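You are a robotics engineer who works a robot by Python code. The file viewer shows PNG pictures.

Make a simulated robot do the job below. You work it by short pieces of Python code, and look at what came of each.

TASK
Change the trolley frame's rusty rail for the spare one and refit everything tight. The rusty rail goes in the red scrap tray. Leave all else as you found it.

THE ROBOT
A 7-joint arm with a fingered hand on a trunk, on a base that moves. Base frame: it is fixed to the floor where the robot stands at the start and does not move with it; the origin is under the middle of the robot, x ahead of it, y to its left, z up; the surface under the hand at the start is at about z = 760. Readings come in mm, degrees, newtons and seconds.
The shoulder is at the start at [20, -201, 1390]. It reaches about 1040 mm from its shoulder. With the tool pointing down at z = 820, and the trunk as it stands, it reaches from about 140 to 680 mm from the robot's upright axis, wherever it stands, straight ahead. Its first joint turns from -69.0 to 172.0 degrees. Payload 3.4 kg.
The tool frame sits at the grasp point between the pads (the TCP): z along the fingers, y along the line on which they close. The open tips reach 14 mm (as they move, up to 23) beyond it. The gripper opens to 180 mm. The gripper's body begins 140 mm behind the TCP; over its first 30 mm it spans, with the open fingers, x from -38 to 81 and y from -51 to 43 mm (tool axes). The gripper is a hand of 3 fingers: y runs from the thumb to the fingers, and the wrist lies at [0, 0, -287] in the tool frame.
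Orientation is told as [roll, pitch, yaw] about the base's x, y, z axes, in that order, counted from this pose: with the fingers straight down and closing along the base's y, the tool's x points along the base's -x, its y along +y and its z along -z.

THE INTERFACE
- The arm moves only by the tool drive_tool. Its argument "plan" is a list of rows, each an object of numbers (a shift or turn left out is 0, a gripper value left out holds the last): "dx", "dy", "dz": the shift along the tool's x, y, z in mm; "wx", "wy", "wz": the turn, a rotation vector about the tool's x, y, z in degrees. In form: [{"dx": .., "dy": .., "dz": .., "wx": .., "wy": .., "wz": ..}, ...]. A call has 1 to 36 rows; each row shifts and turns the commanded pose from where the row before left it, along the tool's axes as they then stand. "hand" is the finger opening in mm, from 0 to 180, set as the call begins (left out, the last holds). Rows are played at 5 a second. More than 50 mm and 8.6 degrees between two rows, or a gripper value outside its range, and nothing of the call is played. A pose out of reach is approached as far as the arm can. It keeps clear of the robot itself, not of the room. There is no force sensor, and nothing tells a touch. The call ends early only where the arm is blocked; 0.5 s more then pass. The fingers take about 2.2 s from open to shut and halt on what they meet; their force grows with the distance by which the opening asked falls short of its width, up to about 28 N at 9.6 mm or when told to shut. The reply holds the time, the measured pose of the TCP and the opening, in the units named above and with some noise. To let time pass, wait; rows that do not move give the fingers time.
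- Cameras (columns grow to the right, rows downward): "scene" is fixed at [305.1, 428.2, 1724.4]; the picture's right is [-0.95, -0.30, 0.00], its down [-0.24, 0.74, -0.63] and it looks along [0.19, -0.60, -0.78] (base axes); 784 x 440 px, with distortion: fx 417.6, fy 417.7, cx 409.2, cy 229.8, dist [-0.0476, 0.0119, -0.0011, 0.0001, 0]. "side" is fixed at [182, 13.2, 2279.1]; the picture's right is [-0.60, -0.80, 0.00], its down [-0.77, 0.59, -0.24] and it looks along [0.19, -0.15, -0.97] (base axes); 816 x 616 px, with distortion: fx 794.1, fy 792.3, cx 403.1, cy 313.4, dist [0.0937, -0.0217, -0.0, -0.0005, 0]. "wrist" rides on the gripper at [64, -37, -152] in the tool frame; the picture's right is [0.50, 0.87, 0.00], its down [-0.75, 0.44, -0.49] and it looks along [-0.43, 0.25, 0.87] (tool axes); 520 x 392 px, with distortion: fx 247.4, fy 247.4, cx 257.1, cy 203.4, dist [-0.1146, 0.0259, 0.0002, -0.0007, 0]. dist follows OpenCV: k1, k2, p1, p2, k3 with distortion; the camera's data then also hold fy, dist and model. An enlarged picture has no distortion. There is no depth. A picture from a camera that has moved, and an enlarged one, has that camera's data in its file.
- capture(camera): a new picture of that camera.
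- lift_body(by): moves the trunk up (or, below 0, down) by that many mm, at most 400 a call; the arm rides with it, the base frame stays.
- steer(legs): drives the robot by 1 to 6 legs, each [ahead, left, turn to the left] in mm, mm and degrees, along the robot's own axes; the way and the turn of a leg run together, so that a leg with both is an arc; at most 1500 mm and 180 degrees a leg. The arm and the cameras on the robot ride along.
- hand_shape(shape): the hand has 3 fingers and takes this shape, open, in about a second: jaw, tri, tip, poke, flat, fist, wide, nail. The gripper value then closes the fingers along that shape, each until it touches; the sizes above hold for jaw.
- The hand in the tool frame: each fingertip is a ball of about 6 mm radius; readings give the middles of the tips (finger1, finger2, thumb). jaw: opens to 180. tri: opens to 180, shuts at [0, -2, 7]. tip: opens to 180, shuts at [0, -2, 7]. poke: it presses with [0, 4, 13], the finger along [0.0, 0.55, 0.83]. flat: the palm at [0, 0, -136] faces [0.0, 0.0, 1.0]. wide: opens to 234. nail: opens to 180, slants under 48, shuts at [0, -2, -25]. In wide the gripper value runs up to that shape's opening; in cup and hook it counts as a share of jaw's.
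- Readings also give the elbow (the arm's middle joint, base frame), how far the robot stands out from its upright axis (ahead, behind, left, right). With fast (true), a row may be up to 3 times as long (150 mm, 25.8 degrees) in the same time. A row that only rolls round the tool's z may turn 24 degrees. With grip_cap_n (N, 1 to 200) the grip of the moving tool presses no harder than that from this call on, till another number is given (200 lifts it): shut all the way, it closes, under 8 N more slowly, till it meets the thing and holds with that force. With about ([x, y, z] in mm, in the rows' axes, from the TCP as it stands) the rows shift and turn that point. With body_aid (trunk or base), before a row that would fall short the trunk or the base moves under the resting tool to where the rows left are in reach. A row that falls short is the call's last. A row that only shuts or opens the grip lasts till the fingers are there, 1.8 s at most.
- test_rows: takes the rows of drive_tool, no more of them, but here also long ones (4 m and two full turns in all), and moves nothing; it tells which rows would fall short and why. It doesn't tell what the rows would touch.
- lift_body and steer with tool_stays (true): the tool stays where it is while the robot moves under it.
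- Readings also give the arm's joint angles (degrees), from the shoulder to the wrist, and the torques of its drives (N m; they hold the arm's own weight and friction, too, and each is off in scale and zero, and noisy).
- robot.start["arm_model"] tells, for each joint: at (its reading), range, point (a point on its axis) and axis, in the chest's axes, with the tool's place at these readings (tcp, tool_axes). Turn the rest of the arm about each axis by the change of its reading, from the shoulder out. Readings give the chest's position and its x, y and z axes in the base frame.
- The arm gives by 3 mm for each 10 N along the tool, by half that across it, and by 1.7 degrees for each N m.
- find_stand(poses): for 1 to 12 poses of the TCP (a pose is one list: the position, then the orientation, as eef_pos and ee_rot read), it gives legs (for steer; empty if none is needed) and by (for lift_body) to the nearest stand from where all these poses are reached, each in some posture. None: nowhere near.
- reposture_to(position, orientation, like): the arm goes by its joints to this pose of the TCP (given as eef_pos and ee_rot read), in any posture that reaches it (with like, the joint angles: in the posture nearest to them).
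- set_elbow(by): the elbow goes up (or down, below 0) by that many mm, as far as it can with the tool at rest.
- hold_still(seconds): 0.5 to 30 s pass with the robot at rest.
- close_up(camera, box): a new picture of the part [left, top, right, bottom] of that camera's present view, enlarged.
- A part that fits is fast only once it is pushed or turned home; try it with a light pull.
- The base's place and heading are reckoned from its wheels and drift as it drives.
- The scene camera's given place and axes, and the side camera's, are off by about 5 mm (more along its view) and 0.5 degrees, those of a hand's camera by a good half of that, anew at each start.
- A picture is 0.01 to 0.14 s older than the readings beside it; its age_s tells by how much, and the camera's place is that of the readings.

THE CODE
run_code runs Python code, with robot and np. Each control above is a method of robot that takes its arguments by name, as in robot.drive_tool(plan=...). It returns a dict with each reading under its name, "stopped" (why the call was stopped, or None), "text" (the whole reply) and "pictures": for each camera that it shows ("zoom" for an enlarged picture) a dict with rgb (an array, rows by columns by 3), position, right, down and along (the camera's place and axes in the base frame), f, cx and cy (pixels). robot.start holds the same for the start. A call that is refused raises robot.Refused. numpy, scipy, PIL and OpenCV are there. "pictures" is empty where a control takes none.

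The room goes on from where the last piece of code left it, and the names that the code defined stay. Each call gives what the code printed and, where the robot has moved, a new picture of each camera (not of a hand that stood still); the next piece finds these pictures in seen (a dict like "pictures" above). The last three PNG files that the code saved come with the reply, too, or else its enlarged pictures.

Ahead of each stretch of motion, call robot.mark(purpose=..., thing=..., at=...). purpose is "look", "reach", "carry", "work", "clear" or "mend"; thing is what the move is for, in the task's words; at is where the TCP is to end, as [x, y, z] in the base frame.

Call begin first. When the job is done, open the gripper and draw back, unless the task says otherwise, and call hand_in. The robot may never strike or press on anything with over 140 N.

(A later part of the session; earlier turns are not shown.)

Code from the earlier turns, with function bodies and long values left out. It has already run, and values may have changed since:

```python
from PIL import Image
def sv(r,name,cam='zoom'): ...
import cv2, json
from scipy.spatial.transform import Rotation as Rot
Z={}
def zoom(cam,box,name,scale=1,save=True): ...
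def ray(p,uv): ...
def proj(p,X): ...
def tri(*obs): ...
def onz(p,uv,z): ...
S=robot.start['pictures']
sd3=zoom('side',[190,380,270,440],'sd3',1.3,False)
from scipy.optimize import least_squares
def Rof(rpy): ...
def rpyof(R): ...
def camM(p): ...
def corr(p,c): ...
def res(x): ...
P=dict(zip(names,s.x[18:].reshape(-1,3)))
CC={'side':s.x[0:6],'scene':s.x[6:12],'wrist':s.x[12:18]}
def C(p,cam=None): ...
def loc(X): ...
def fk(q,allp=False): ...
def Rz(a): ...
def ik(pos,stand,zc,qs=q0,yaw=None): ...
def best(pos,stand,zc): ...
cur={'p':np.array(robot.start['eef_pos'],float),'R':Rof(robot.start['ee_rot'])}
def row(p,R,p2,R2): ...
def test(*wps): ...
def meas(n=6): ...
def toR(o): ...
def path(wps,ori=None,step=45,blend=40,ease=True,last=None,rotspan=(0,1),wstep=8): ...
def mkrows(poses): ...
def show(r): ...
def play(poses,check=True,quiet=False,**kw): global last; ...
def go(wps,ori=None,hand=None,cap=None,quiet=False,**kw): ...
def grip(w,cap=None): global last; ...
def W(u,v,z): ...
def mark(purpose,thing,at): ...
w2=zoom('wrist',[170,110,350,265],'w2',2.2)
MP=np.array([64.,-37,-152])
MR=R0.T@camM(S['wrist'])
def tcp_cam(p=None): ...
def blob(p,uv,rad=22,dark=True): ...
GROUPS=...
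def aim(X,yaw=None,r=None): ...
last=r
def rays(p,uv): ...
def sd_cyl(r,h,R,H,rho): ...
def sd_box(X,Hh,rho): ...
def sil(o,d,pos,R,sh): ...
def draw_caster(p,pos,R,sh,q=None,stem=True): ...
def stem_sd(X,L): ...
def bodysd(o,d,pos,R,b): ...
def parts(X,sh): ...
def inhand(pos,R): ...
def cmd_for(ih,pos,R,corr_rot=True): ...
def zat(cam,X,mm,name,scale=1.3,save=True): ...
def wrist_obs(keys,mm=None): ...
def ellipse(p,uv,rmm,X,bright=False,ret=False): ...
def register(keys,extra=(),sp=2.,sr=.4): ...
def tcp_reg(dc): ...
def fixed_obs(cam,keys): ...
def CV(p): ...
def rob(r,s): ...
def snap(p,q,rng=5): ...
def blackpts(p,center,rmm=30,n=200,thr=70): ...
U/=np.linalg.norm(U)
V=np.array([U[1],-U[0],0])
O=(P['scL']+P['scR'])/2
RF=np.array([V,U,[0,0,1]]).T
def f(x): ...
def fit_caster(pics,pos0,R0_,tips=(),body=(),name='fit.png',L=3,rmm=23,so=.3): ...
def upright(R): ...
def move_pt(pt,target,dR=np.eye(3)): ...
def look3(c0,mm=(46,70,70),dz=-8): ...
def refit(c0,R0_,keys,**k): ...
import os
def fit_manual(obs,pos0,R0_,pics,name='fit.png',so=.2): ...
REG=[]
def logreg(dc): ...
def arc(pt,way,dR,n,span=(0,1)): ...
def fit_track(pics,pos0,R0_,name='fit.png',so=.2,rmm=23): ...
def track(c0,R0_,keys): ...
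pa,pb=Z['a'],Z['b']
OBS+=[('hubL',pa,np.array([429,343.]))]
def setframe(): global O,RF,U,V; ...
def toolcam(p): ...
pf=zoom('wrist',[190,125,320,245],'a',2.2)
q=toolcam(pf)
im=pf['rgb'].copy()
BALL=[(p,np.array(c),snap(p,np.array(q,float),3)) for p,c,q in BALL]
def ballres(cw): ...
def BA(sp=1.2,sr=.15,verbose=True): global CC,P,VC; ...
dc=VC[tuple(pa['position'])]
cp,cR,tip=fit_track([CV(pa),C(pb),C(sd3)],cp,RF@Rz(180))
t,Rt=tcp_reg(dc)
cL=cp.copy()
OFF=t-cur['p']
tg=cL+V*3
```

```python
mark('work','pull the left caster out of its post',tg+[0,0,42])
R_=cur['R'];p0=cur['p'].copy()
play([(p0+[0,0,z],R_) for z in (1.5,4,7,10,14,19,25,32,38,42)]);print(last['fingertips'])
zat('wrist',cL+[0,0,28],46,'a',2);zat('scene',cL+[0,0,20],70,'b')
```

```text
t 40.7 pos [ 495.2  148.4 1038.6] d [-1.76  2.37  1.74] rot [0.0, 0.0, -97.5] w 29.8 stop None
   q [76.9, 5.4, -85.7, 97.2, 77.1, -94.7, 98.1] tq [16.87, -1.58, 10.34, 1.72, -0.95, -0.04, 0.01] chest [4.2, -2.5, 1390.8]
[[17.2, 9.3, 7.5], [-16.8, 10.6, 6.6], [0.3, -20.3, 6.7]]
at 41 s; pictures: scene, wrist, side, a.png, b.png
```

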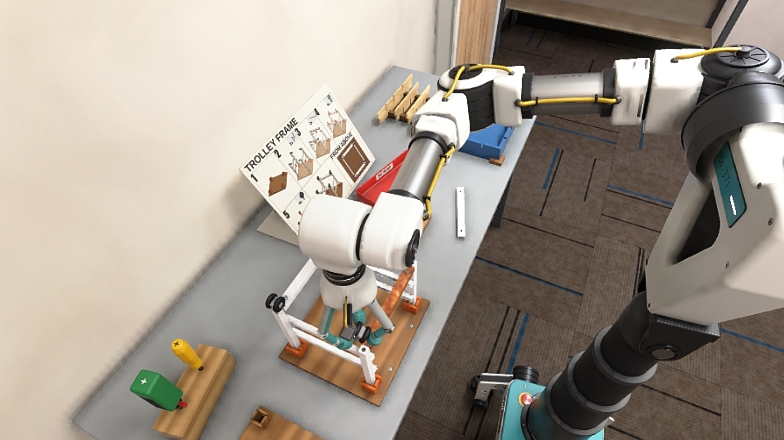

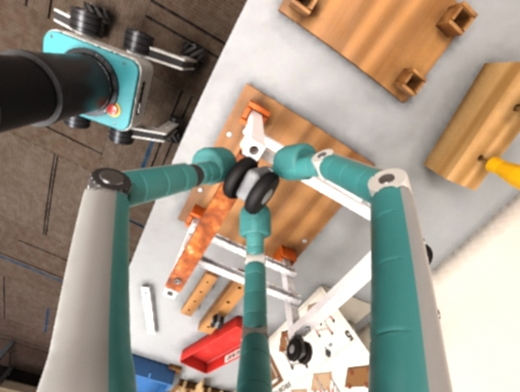

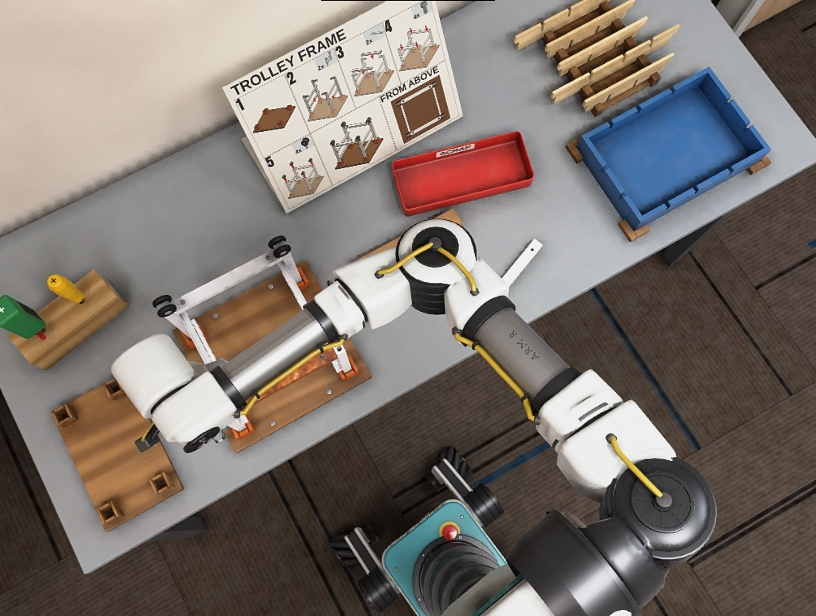

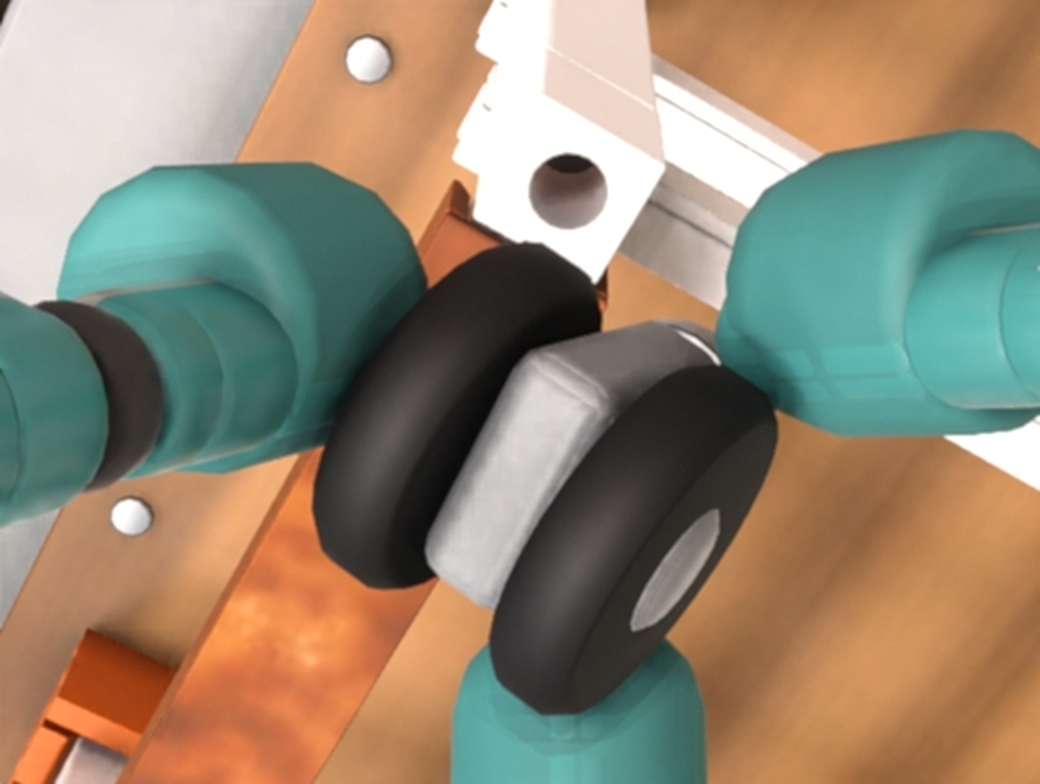

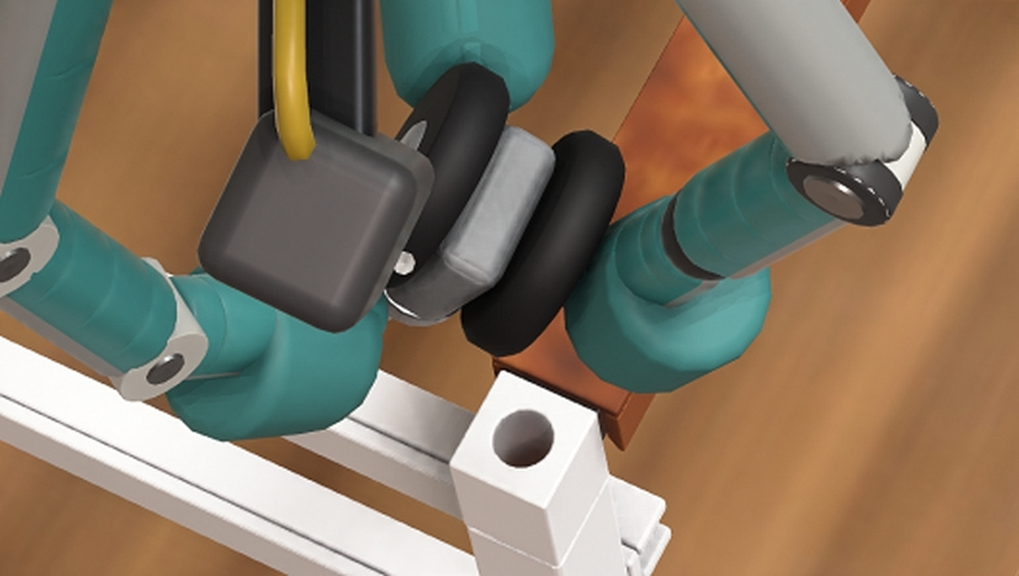

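```python
pa,pb=Z['a'],Z['b']
ex=[('bolt3',pa,np.array([368.3,59.3])),('bolt1',pa,np.array([131.3,516.7]))]
dc,ob=register(['postR','sb1','sb2','sp1'],ex);logreg(dc);a2,b2=corr(pa,CC['wrist']+dc),C(pb)
pl=tri((a2,(568,190.3)),(b2,(522.5,438)));print('postL',pl,loc(pl[0]),loc(onz(a2,(568,190.3),P['postR'][2])),loc(onz(b2,(522.5,438),P['postR'][2])))
# caster frame x = -V for the left one: part 0 is the wheel by the thumb
obs=[(a2,0,[(313,505),(322,560),(355,581),(400,588),(335,425),(400,325),(470,262),(520,242),(570,262),(597,295)]),(a2,1,[(491,640),(498,680),(540,711),(580,711),(625,680),(700,600),(760,495),(776,430),(760,390),(715,365),(675,372),(620,420),(540,525),(503,590)]),(a2,2,[(530,352),(480,440),(428,540),(433,568),(470,598),(570,339),(650,322)]),
(b2,1,[(470,62),(497,72),(508,105),(497,160),(470,215),(445,247),(435,80),(405,125)]),(b2,0,[(585,130),(615,145),(624,180),(600,245),(560,312),(520,349),(490,353),(465,332),(560,142)]),(b2,2,[(512,127),(540,137),(555,160),(535,215),(497,280),(460,310)])]
for tl in (-15,0,15):
    Rg=RF@Rz(180)@Rot.from_euler('y',40,degrees=True).as_matrix()@Rot.from_euler('x',tl,degrees=True).as_matrix()
    cp,cR,tip=fit_manual(obs,cL+[0,0,42],Rg,[a2,b2])
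t,Rt=tcp_reg(dc);print(t,'off',t-cur['p'],'in tool',Rt.T@(cp-t),Rt.T@(tip-t),Rt.T@cR)
for f_ in last['fingertips']: print(cR.T@(t+Rt@f_-cp))
```

```text
reg [-0.92  0.57  0.64  0.09 -0.04  0.03] res mm [ 0.14  0.02 -0.13  0.17 -0.03  0.14  0.15 -0.17 -0.01  0.01 -0.1  -0.26]
reg-read [-1.93 -0.71 -0.71] cam-read [-1.2   0.21 -0.32] read-cmd [-1.76  2.37  1.74] rot reg-read [-0.01  0.03 -0.02]
postL (array([490.56, 151.32, 969.95]), [0.08, 0.08]) [109.42   1.27 969.95] [110.23   0.76 973.25] [110.61   0.34 973.25]
centre [ 490.31  148.23 1039.87] rot [ 13.52 -11.68   2.13] tip [ 509.78  150.95 1004.63] axis [-0.48  0.04  0.88] offs [-0.2  -0.45 -0.24 -0.43] med 0.11090841002179412 max 0.5738306955951014
centre [ 490.31  148.23 1039.87] rot [ -1.42 -11.27   3.62] tip [ 509.78  150.95 1004.63] axis [-0.48  0.04  0.88] offs [-0.2  -0.45 -0.24 -0.43] med 0.11090947091598516 max 0.5738259368153009
centre [ 490.31  148.23 1039.87] rot [-16.37 -10.74   5.08] tip [ 509.78  150.95 1004.63] axis [-0.48  0.04  0.88] offs [-0.2  -0.45 -0.24 -0.43] med 0.11090826369184986 max 0.5738311187136347
[ 493.27  147.69 1037.89] off [-3.69  1.65  1.03] in tool [ 0.15 -3.01 -1.99] [ 5.38 15.94 33.26] [[-0.07 -1.   -0.02]
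 [-0.87  0.07 -0.48]
 [ 0.48 -0.02 -0.88]]
[ -7.34 -16.33 -14.54]
[ -6.66  17.69 -13.75]
[19.29 -1.44  0.68]
at 41 s; pictures: fit.png
```

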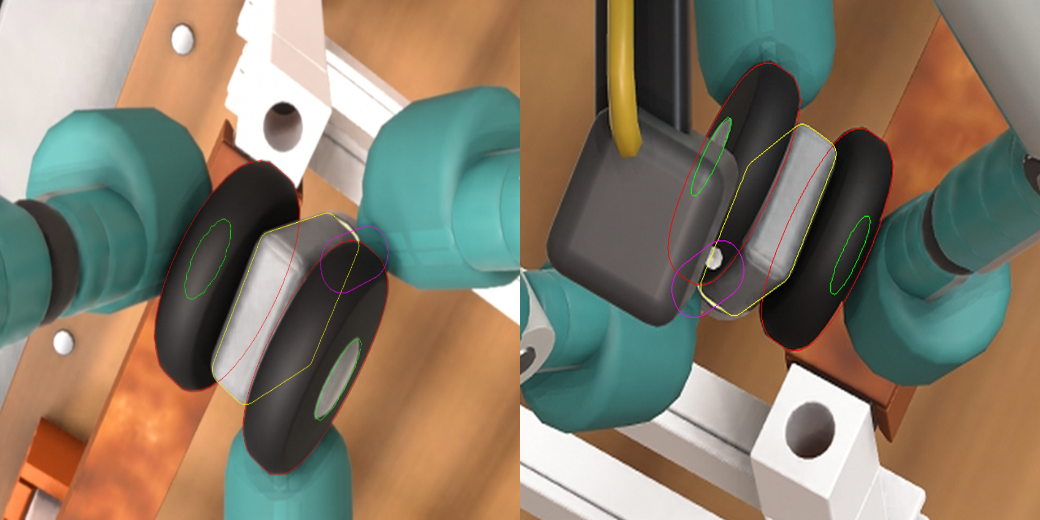

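```python
P['postL']=(onz(a2,(568,190.3),P['postR'][2])+onz(b2,(522.5,438),P['postR'][2]))/2
OBS+=ob+[('postL',pa,np.array([568,190.3])),('postL',pb,np.array([522.5,438]))];GROUPS.append(['postL','postR'])
ih=(Rt.T@(tip-t),Rt.T@cR);ihc=Rt.T@(cp-t)
Rc=RF@Rz(90);Rw=Rc@ih[1].T;print(rpyof(Rw))
OFFB=np.array([-2.5,3,1.5]);h1=P['cb1'];pw=h1+[0,0,14]-Rw@ih[0]-OFFB
mark('carry','left caster to the caster block',pw-[0,0,25])
ps=path([cur['p']+[0,-10,25],[500,-130,1065],[570,-228,990],pw+[0,0,50],pw],Rw,step=32,blend=[25,60,60,25],rotspan=(.05,.85),wstep=6);print(len(ps))
play(ps);print(last['fingertips'])
c0=h1+[0,0,14]+Rw@(ihc-ih[0])
look3(c0);pa,pb,pc_=Z['a'],Z['b'],Z['c']
```

```text
[-28.69  -1.05 168.74]
23
t 46.2 pos [ 596.7 -218.9  841.5] d [-2.77  0.98  2.06] rot [-28.7, -1.0, 169.0] w 29.0 stop None
   q [49.2, 47.3, -68.3, 83.5, 88.1, -59.3, 126.0] tq [13.78, 9.7, 9.22, 3.01, -0.66, 0.4, -0.07] chest [3.6, -7.3, 1389.2]
[[18.4, 10.0, 6.5], [-18.3, 11.0, 6.6], [0.4, -20.7, 7.4]]
at 46 s; pictures: scene, wrist, side, a.png, b.png, c.png
```

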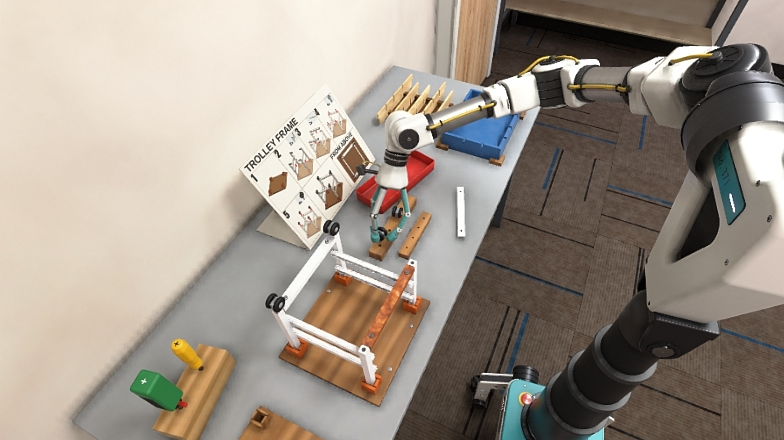

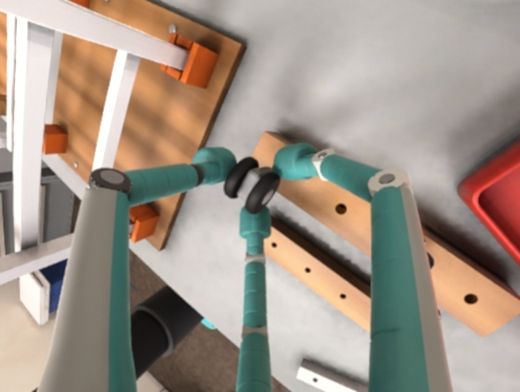

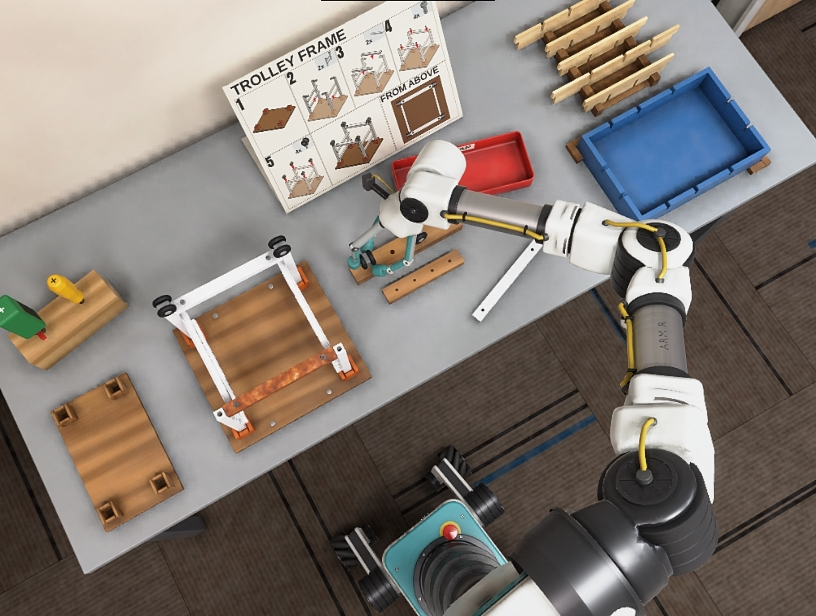

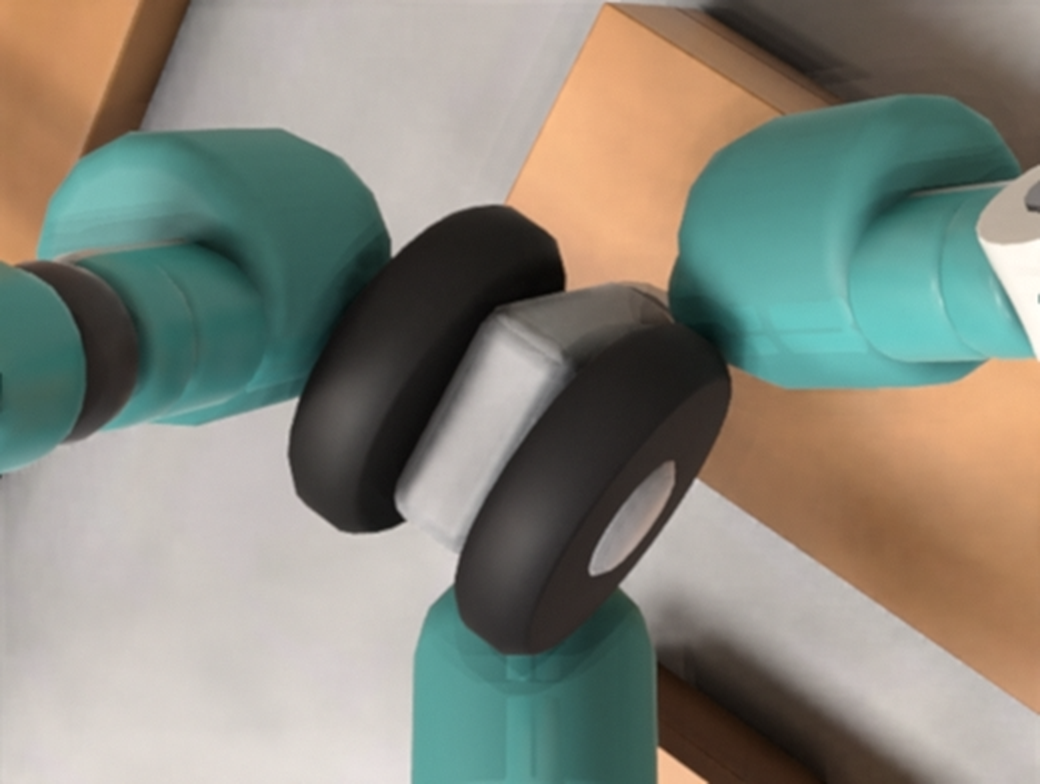

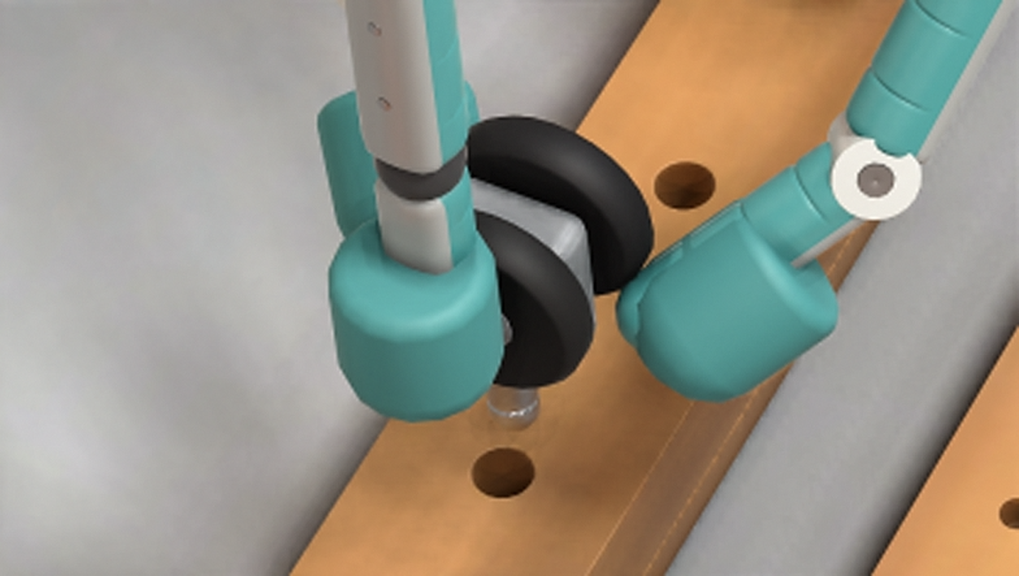

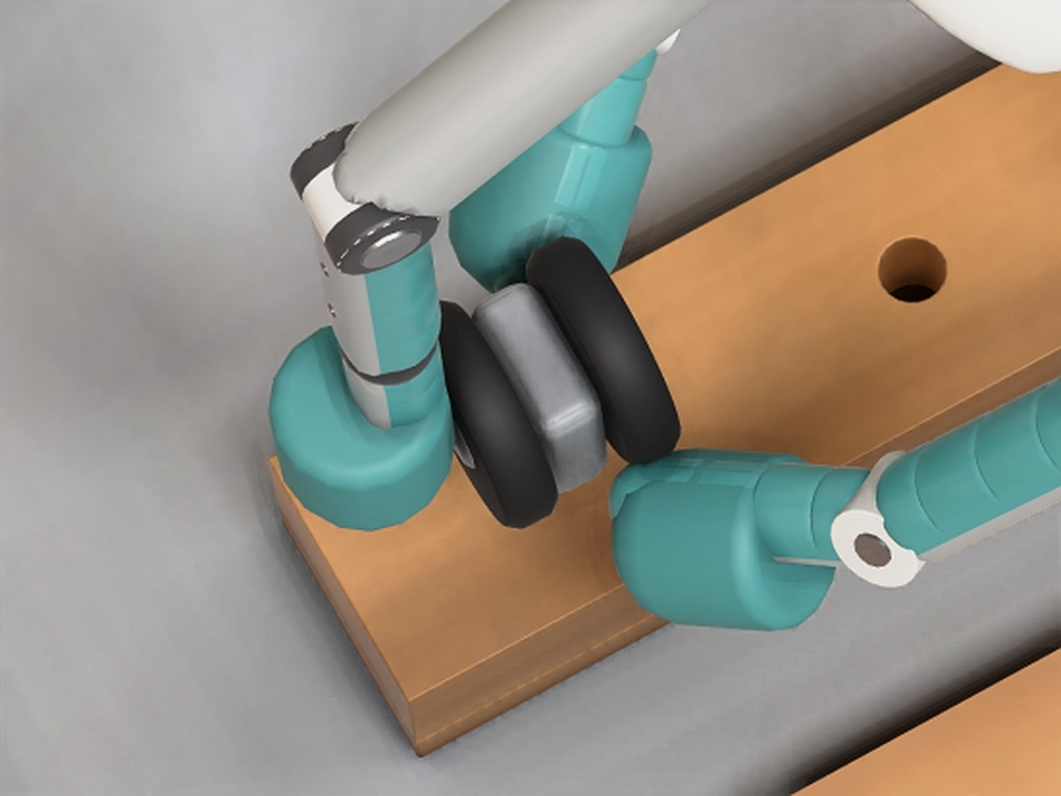

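```python
dc,ob=register(['cb2','cb4','sb1','sb2','sb3','sp1']);logreg(dc);OBS+=ob
cp,cR,tip=fit_track([corr(pa,CC['wrist']+dc),C(pb),C(pc_)],c0,Rc);print(tip-h1)
```

```text
reg [-1.64  0.58 -0.96  0.25 -0.06  0.02] res mm [-0.02 -0.02  0.01  0.    0.    0.01 -0.01  0.02  0.01  0.02 -0.01 -0.02]
reg-read [-0.61  1.35 -0.05] cam-read [-0.54  0.05 -1.66] read-cmd [-2.77  0.98  2.06] rot reg-read [-0.19  0.   -0.13]
centre [ 596.27 -216.48  843.65] rot [-0.62  0.13 -0.68] tip [ 601.14 -217.27  803.6 ] axis [-0.01  0.    1.  ] offs [-0.07  0.04 -0.04 -0.18 -0.06 -0.02] med 0.08 n [(207, 245), (217, 226), (198, 220)]
[-0.83 -1.41 13.58]
at 46 s; pictures: fit.png
```

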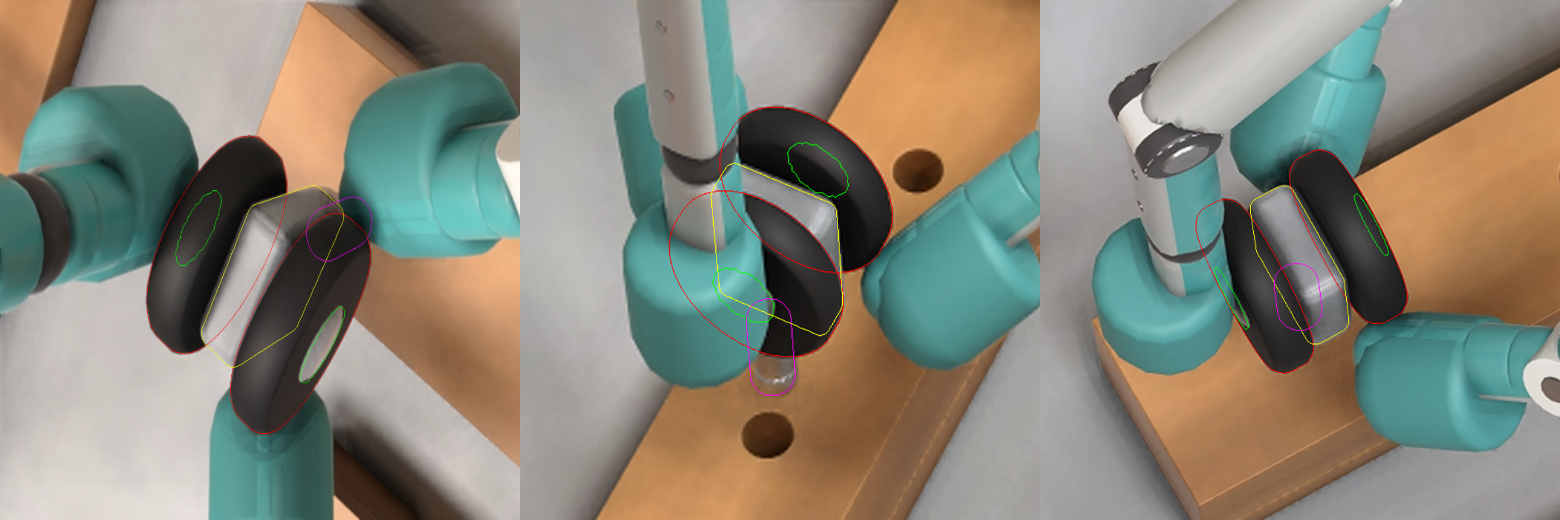

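```python
d=h1+[0,0,1.5]-tip;d[0]+=.2
go([cur['p']+[d[0],d[1],-3],cur['p']+d],step=4,blend=2)
KL=['cb2','cb4','sb2','sb3','sp1']
cp,cR,tip=track(cp+d,cR,KL);print(tip-h1)
```

```text
t 47.5 pos [ 598.4 -216.6  829.9] d [-2.1   1.87  2.55] rot [-28.8, -1.0, 169.0] w 29.0 stop None
   q [48.5, 46.0, -68.4, 81.6, 87.9, -58.6, 125.0] tq [13.89, 9.55, 9.17, 2.98, -0.51, 0.33, -0.06] chest [3.6, -7.2, 1389.2]
reg [-0.92  0.26 -0.19  0.09 -0.1  -0.04] res mm [-0.01 -0.    0.    0.   -0.02  0.02  0.02 -0.   -0.   -0.01]
reg-read [-1.08  1.49 -1.08] cam-read [-0.74  0.52 -1.79] read-cmd [-2.1   1.87  2.55] rot reg-read [-0.07 -0.02 -0.13]
centre [ 597.45 -214.12  831.  ] rot [ 2.37  0.02 -0.25] tip [ 600.67 -214.7   790.78] axis [ 0.03 -0.    1.  ] offs [-0.02  0.07 -0.04 -0.15 -0.09  0.  ] med 0.07 n [(206, 245), (216, 226), (201, 223)]
[-1.3   1.16  0.76]
at 47 s; pictures: scene, wrist, side, fit.png
```

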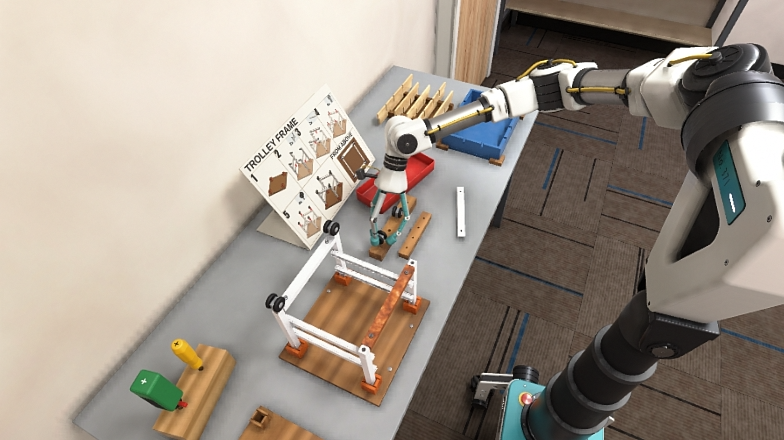

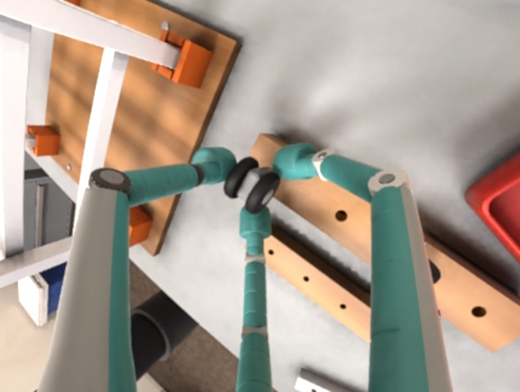

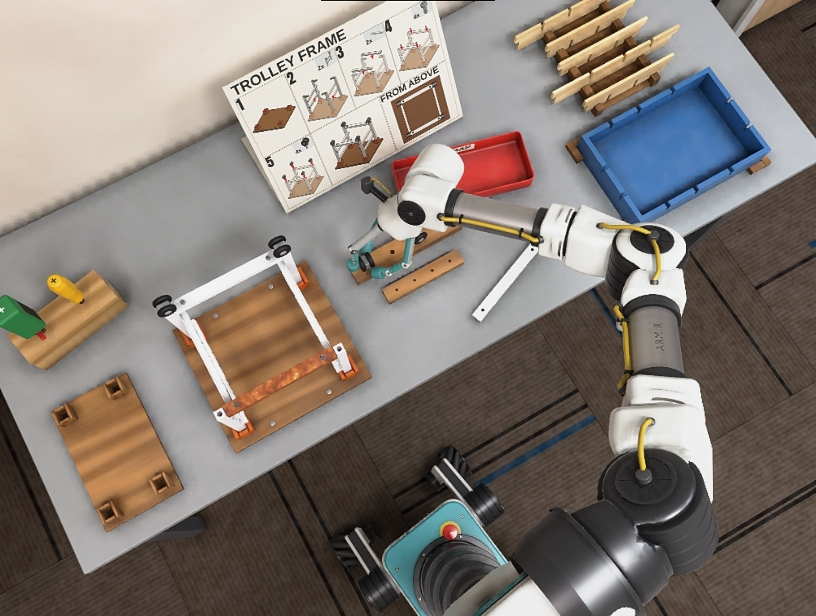

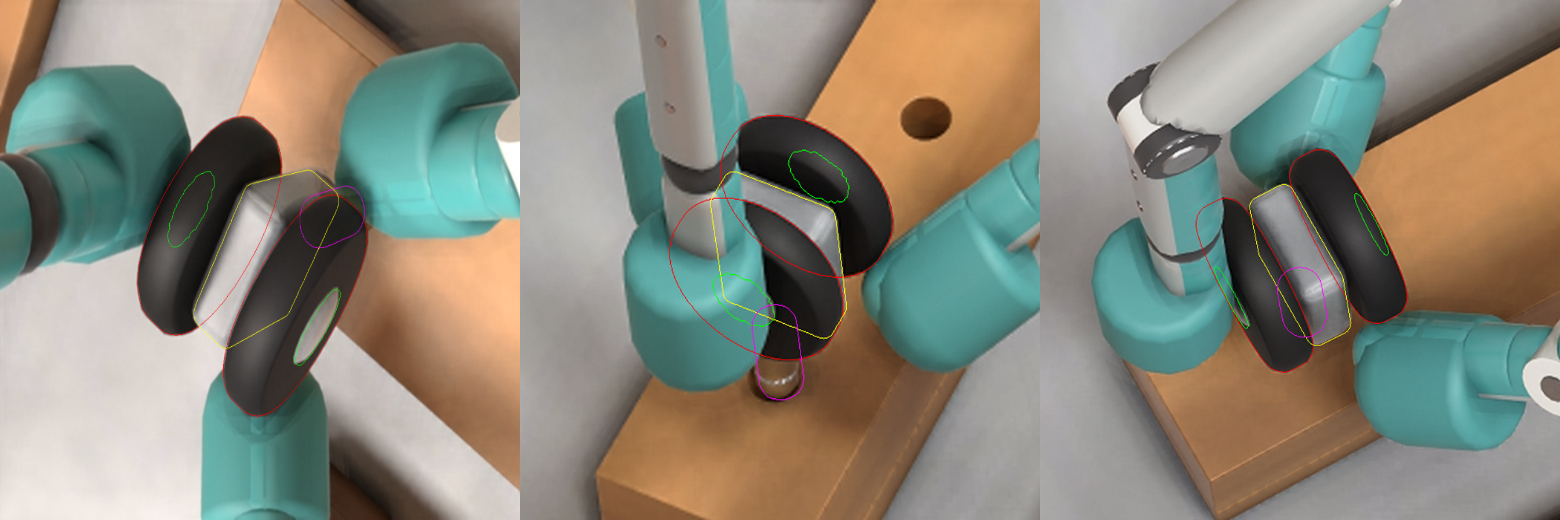

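```python
p0=cur['p'].copy();R_=cur['R']
play([(p0+[0,-.6,z],R_) for z in (-.3,-1.3,-2.8,-5,-7.5,-10,-12,-12.5)]);print(last['fingertips'])
cp,cR,tip=track(cp+[0,-.6,-12.5],Rc,KL);print(tip-h1)
```

```text
t 49.3 pos [ 598.2 -217.7  815.9] d [-2.3   1.37  1.05] rot [-28.6, -1.0, 169.0] w 29.0 stop None
   q [48.8, 45.3, -70.0, 79.7, 88.7, -57.1, 123.7] tq [13.88, 9.27, 9.34, 2.84, -0.39, 0.34, -0.06] chest [3.7, -7.1, 1389.2]
[[18.4, 10.0, 6.5], [-18.3, 11.0, 6.6], [0.4, -20.7, 7.4]]
reg [  4.88 131.97 103.51  56.33  28.53 -24.4 ] res mm [ -44.28   11.28    0.04   82.15 -101.68   49.09  -83.32  102.83   -0.43   -1.9 ]
reg-read [ 16.49 -22.13 -21.99] cam-read [-0.02  0.57 -0.88] read-cmd [-2.3   1.37  1.05] rot reg-read [-26.61  64.57 -11.88]
centre [ 598.37 -216.    816.11] rot [ 2.    0.55 -1.63] tip [ 601.37 -216.89  775.88] axis [0.04 0.   1.  ] offs [-0.82  0.12 -0.33  0.05  0.42 -0.67] med 0.08 n [(99, 165), (216, 225), (199, 227)]
[ -0.6   -1.04 -14.14]
at 49 s; pictures: scene, wrist, side, fit.png
```

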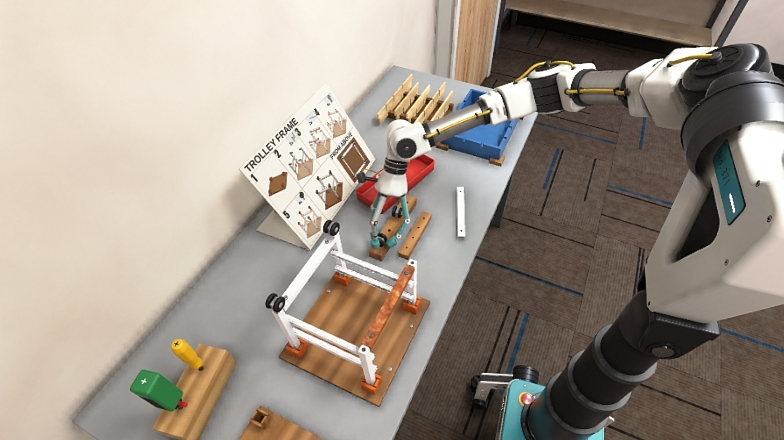

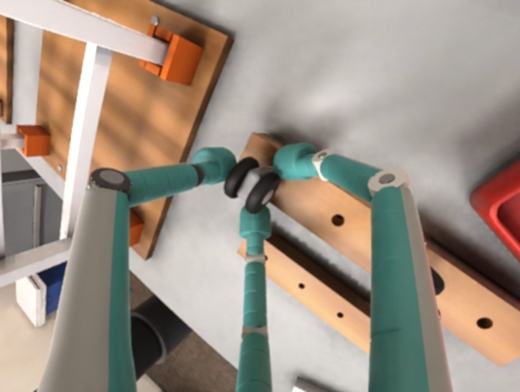

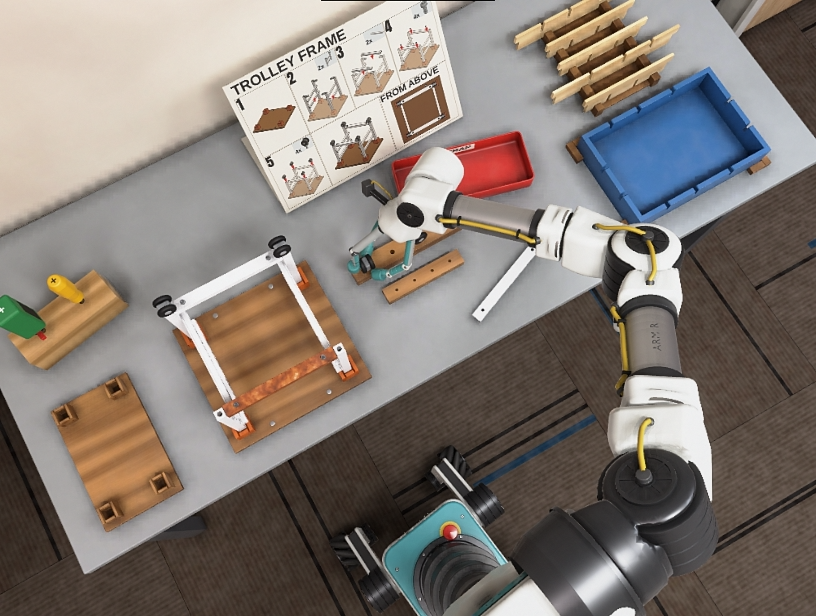

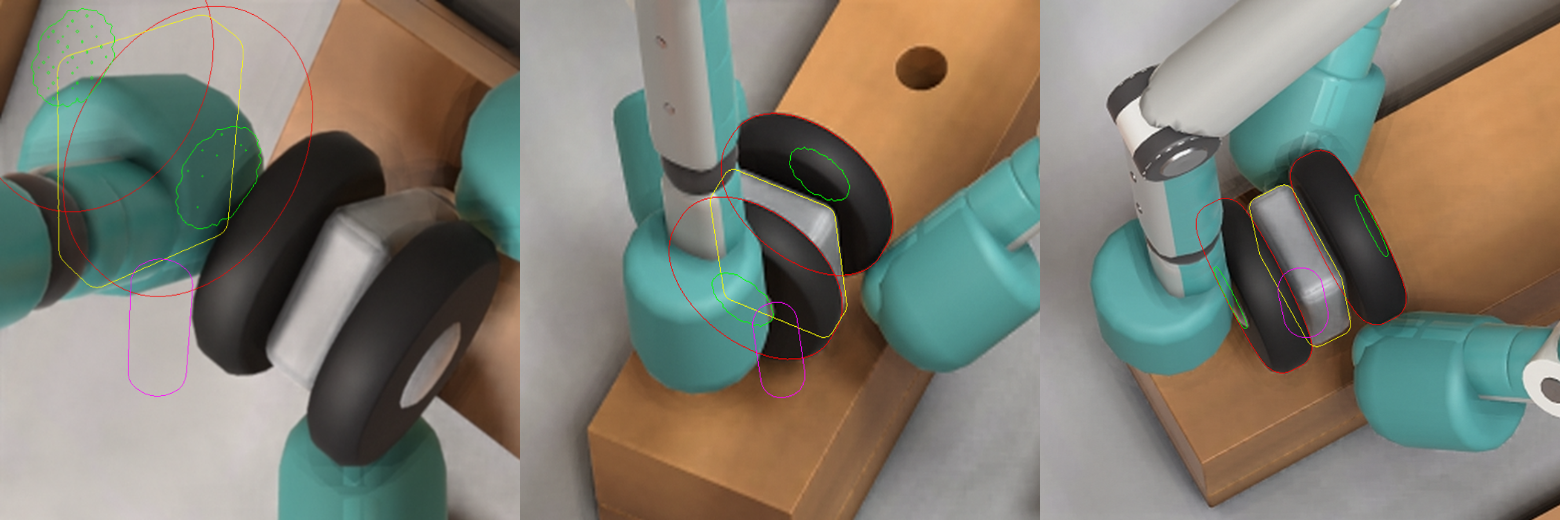

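```python
REG.pop()
cur['p']=cur['p']+np.array([-3.2,2.5,1.2])   # from now on cur is the best estimate of the true pose
mark('clear','let go of the left caster in the block',[699,-185,1090])
grip(50)
zt=cur['R'][:,2]
ps=path([cur['p']-zt*45+[0,0,10],[640,-225,1000],[690,-190,1090]],-139,blend=[25,60],rotspan=(.2,1));play(ps)
b0=last['robot x, y, heading'];print(b0)
look3(P['cb2']+[0,0,20],(150,120,120));os.remove('a.png');os.remove('c.png')
```

```text
t 50.0 pos [ 598.1 -217.5  815.9] d [ 0.8  -0.93 -0.15] rot [-28.6, -1.0, 169.0] w 49.3 stop None
   q [48.7, 45.3, -69.9, 79.7, 88.7, -57.2, 123.7] tq [14.33, 9.88, 8.93, 3.05, -0.52, 0.21, -0.02] chest [3.6, -7.1, 1389.2]
   tips [[26.7, 15.2, 6.6], [-27.8, 15.8, 7.5], [-0.2, -31.4, 6.9]]
t 53.0 pos [ 692.  -188.9 1090.1] d [2.  1.1 0.1] rot [0.1, 0.0, -138.9] w 49.7 stop None
   q [81.6, 29.8, -77.2, 76.2, 80.4, -96.5, 93.9] tq [19.64, 2.04, 9.45, 1.34, -1.1, -0.17, -0.07] chest [6.3, -4.1, 1388.8]
[-0.5, -0.7, -0.3]
at 53 s; pictures: scene, wrist, side, b.png
```

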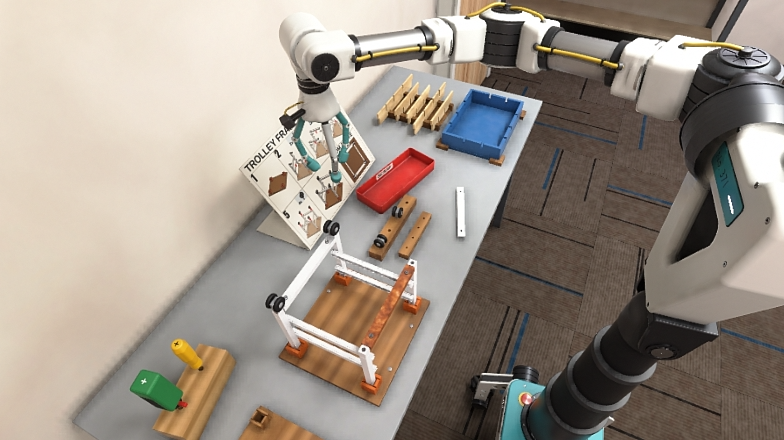

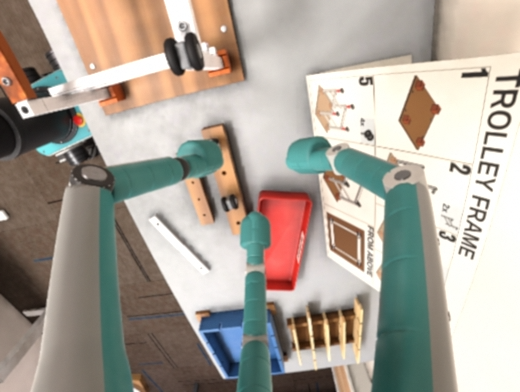

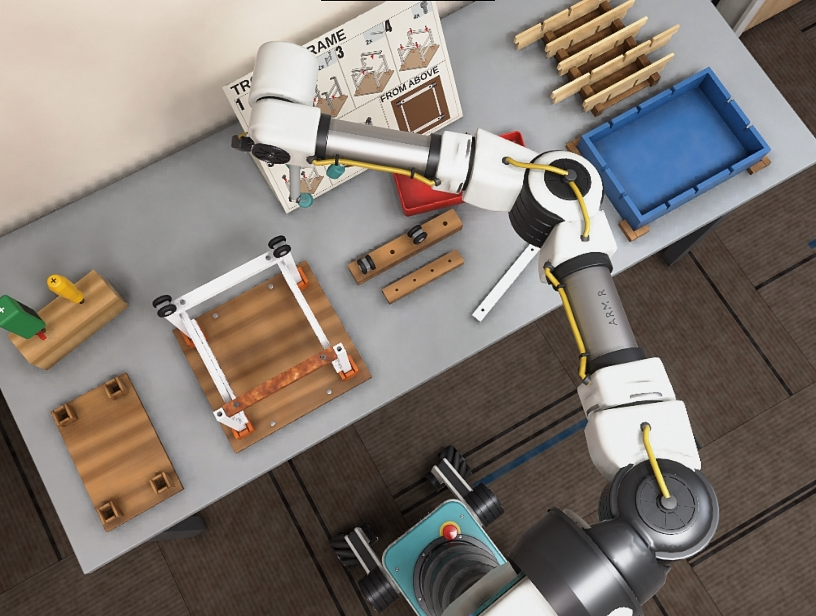

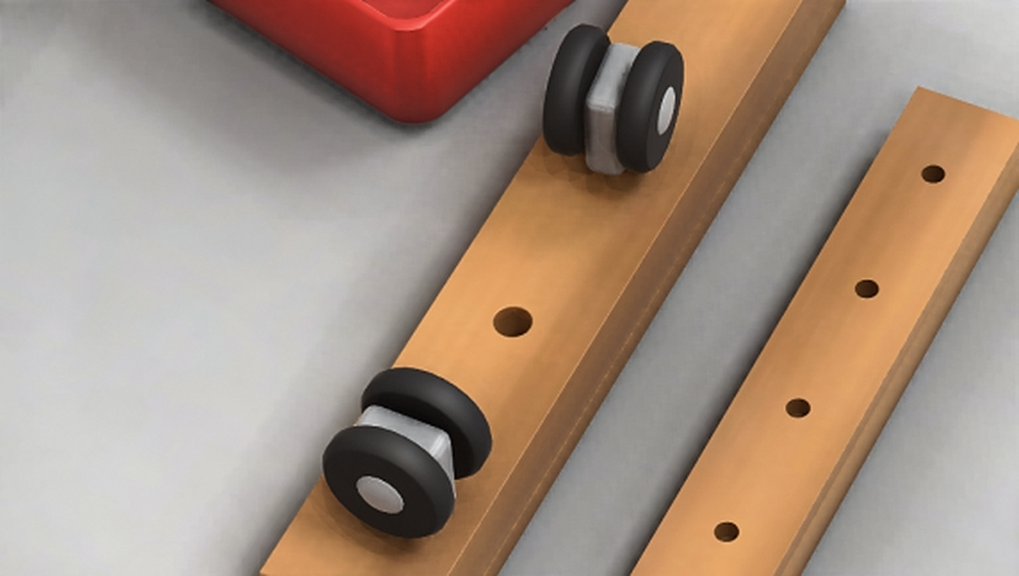

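```python
def crop(p,X,mm,size=400):
    c=proj(p,X);h=mm*p['f']/((np.array(X)-p['position'])@p['along']);s=size/(2*h)
    M=np.array([[s,0,size/2-s*c[0]],[0,s,size/2-s*c[1]]]);q=dict(p);q['rgb']=cv2.warpAffine(p['rgb'],M,(size,size),flags=cv2.INTER_CUBIC)
    q['f']=p['f']*s;q['cx']=p['cx']*s+M[0,2];q['cy']=p['cy']*s+M[1,2];return q
def z6(cam,X,ref=None):
    full=ref or C(S[cam],cam);hw,hh={'scene':(65,36.5),'side':(67,50.5),'wrist':(43,32.5)}[cam];c=proj(full,X);H,Wd=S[cam]['rgb'].shape[:2]
    c=np.clip(c,[hw,hh],[Wd-hw,H-hh]);return zoom(cam,[c[0]-hw,c[1]-hh,c[0]+hw,c[1]+hh],'tmp',1,False)
def topview(p,X,mm,size=400,R=None):
    """the picture warped onto the level plane through X; right = V, up = U"""
    g=(np.arange(size)-size/2)*2*mm/size;a,b=np.meshgrid(g,-g);Q=np.array(X)+a.reshape(-1,1)*V+b.reshape(-1,1)*U;uv=proj(p,Q).reshape(size,size,2).astype(np.float32)
    return cv2.remap(p['rgb'],uv[...,0],uv[...,1],cv2.INTER_CUBIC)
def cross(im):
    im=im.copy();h,w=im.shape[:2];cv2.drawMarker(im,(w//2,h//2),(255,0,0),cv2.MARKER_CROSS,12);return im
def sheet(rows,name='a.png'): Image.fromarray(np.vstack([np.hstack(r) for r in rows])).save(name)
zs={(k,cam):z6(cam,P[k]) for k in('scR','scL') for cam in('scene','side')}
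sheet([[cross(topview(C(zs[k,cam]),P[k],9,330)) for k in('scR','scL') for cam in('scene','side')]])
new=fixed_obs('scene',['postR','postL'])+fixed_obs('side',['postR','postL'])
zy=[z6(cam,P['ytop']-[0,0,50]) for cam in('scene','side')];sheet([[crop(C(p),P['ytop']-[0,0,55],55,600)['rgb'] for p in zy]],'b.png')
```

```text
postR scene [0.1 1.6] 0.18; postL scene [0.1 0.6] 0.12; postR side [-1.1  2. ] 0.14; postL side [0.  0.9] 0.14;
at 53 s; pictures: a.png, b.png
```

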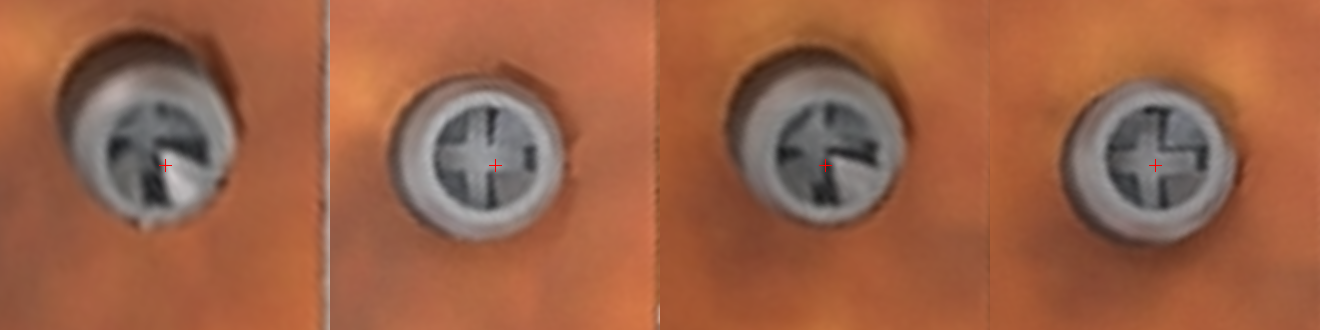

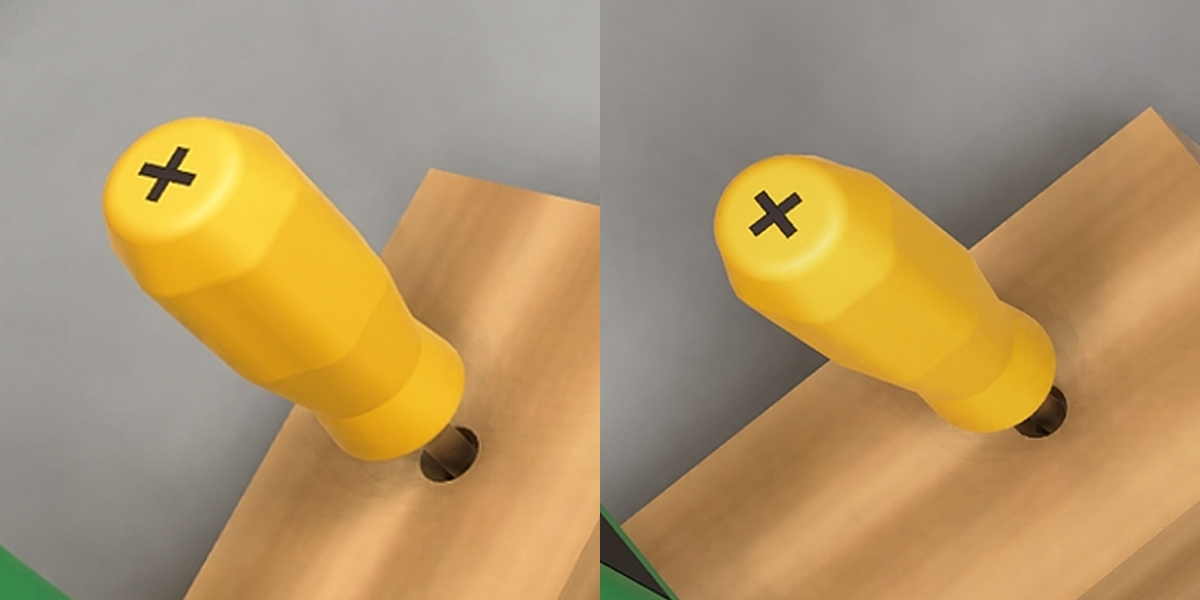

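```python
def base_to(x,y,h):
    """one arc to the reckoned stand (x,y,h); cur rides along"""
    global last
    b0=np.array(last['robot x, y, heading']);th=h-b0[2];k=np.sinc(np.radians(th)/2/np.pi)
    leg=(Rz(-(b0[2]+th/2))@[x-b0[0],y-b0[1],0])[:2]/k
    last=r=robot.steer(legs=[[round(float(leg[0]),1),round(float(leg[1]),1),round(float(th),1)]]);b1=np.array(r['robot x, y, heading'])
    Rd=Rz(b1[2]-b0[2]);cur['p']=Rd@(cur['p']-[b0[0],b0[1],0])+[b1[0],b1[1],0];cur['R']=Rd@cur['R'];show(r);print('base',b1)
    if r['stopped']: print(r['text'])
    return r
hand_r=cur['p']-np.array([-0.5,-0.7,0]);hd=25.;bD=P['ytop']-Rz(hd+.3)@hand_r;print(bD)
mark('reach','the yellow screwdriver',[P['ytop'][0],P['ytop'][1],1090])
base_to(bD[0],bD[1],hd)
```

```text
[ 147.39  124.37 -131.96]
t 55.2 pos [ 851.1  247.5 1089.2] d [ 1.25 -5.88 -0.8 ] rot [0.1, -0.1, -114.1] w 49.7 stop None
   q [81.6, 29.7, -77.2, 76.0, 80.4, -96.5, 93.8] tq [19.58, 0.68, 9.22, 0.81, -1.11, -0.03, -0.01] chest [152.1, 125.3, 1387.8]
base [144.9 128.2  25.1]
at 55 s; pictures: scene, wrist, side
```

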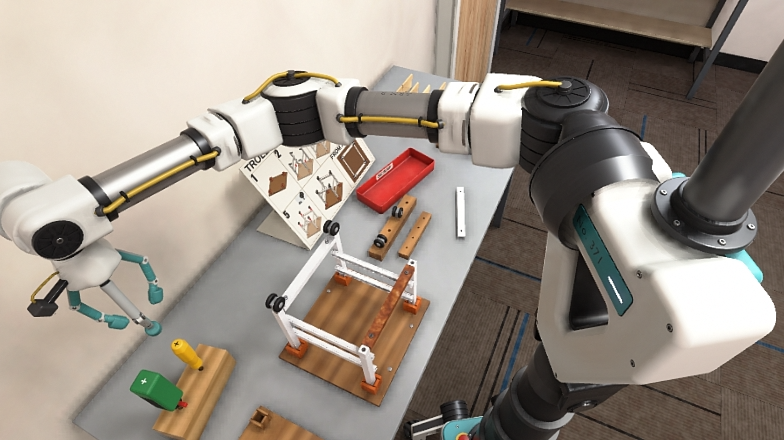

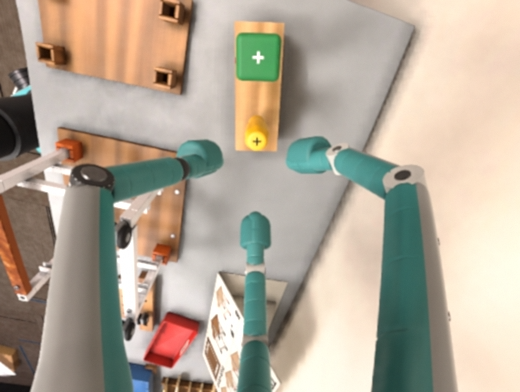

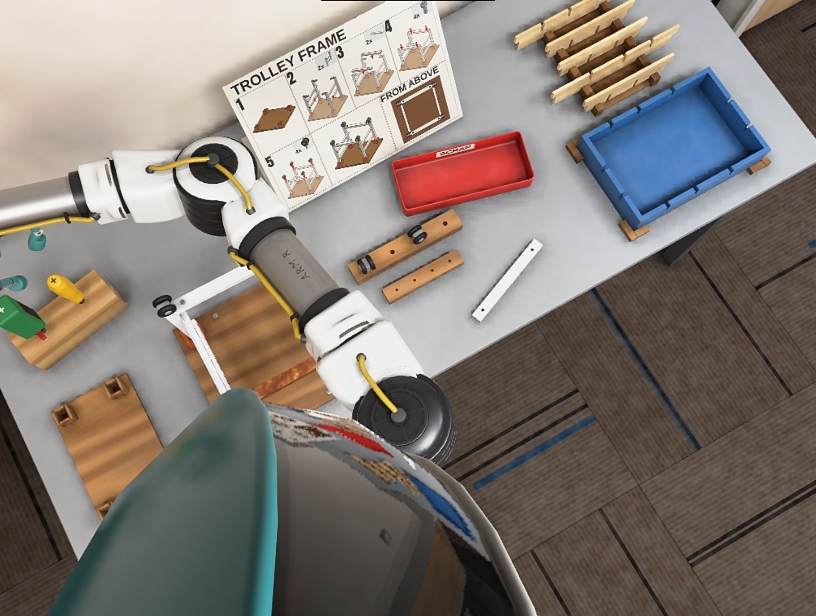

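```python
cur['p']=np.array(last['eef_pos'])-[1,0,0];cur['R']=Rof([0,0,last['ee_rot'][2]])
def CW(p,t=None,R=None):
    """wrist picture with its camera placed from a TCP pose (default: cur)"""
    t=cur['p'] if t is None else t;R=cur['R'] if R is None else R
    k=toolcam(p);q=dict(p);q['position']=t+R@k['position'];q['right'],q['down'],q['along']=(R@camM(k)).T;return q
WF=S['wrist']
def wz(X): return z6('wrist',X,CW(WF))
pw=zoom('wrist',[195,10,325,170],'a',2.2);q=CW(pw)
for k in ['ytop','gtop','blkc','blkc2','blkc3','yhole']: print(k,proj(q,P[k]))
py=wz(P['ytop']);Image.fromarray(topview(CW(py),P['ytop']-[0,0,17],22,700)).save('b.png')
```

```text
ytop [558.55 699.05]
gtop [560.19 250.4 ]
blkc [653.46 755.43]
blkc2 [451.9  750.56]
blkc3 [695.21  60.78]
yhole [555.79 594.47]
at 55 s; pictures: a.png, b.png
```

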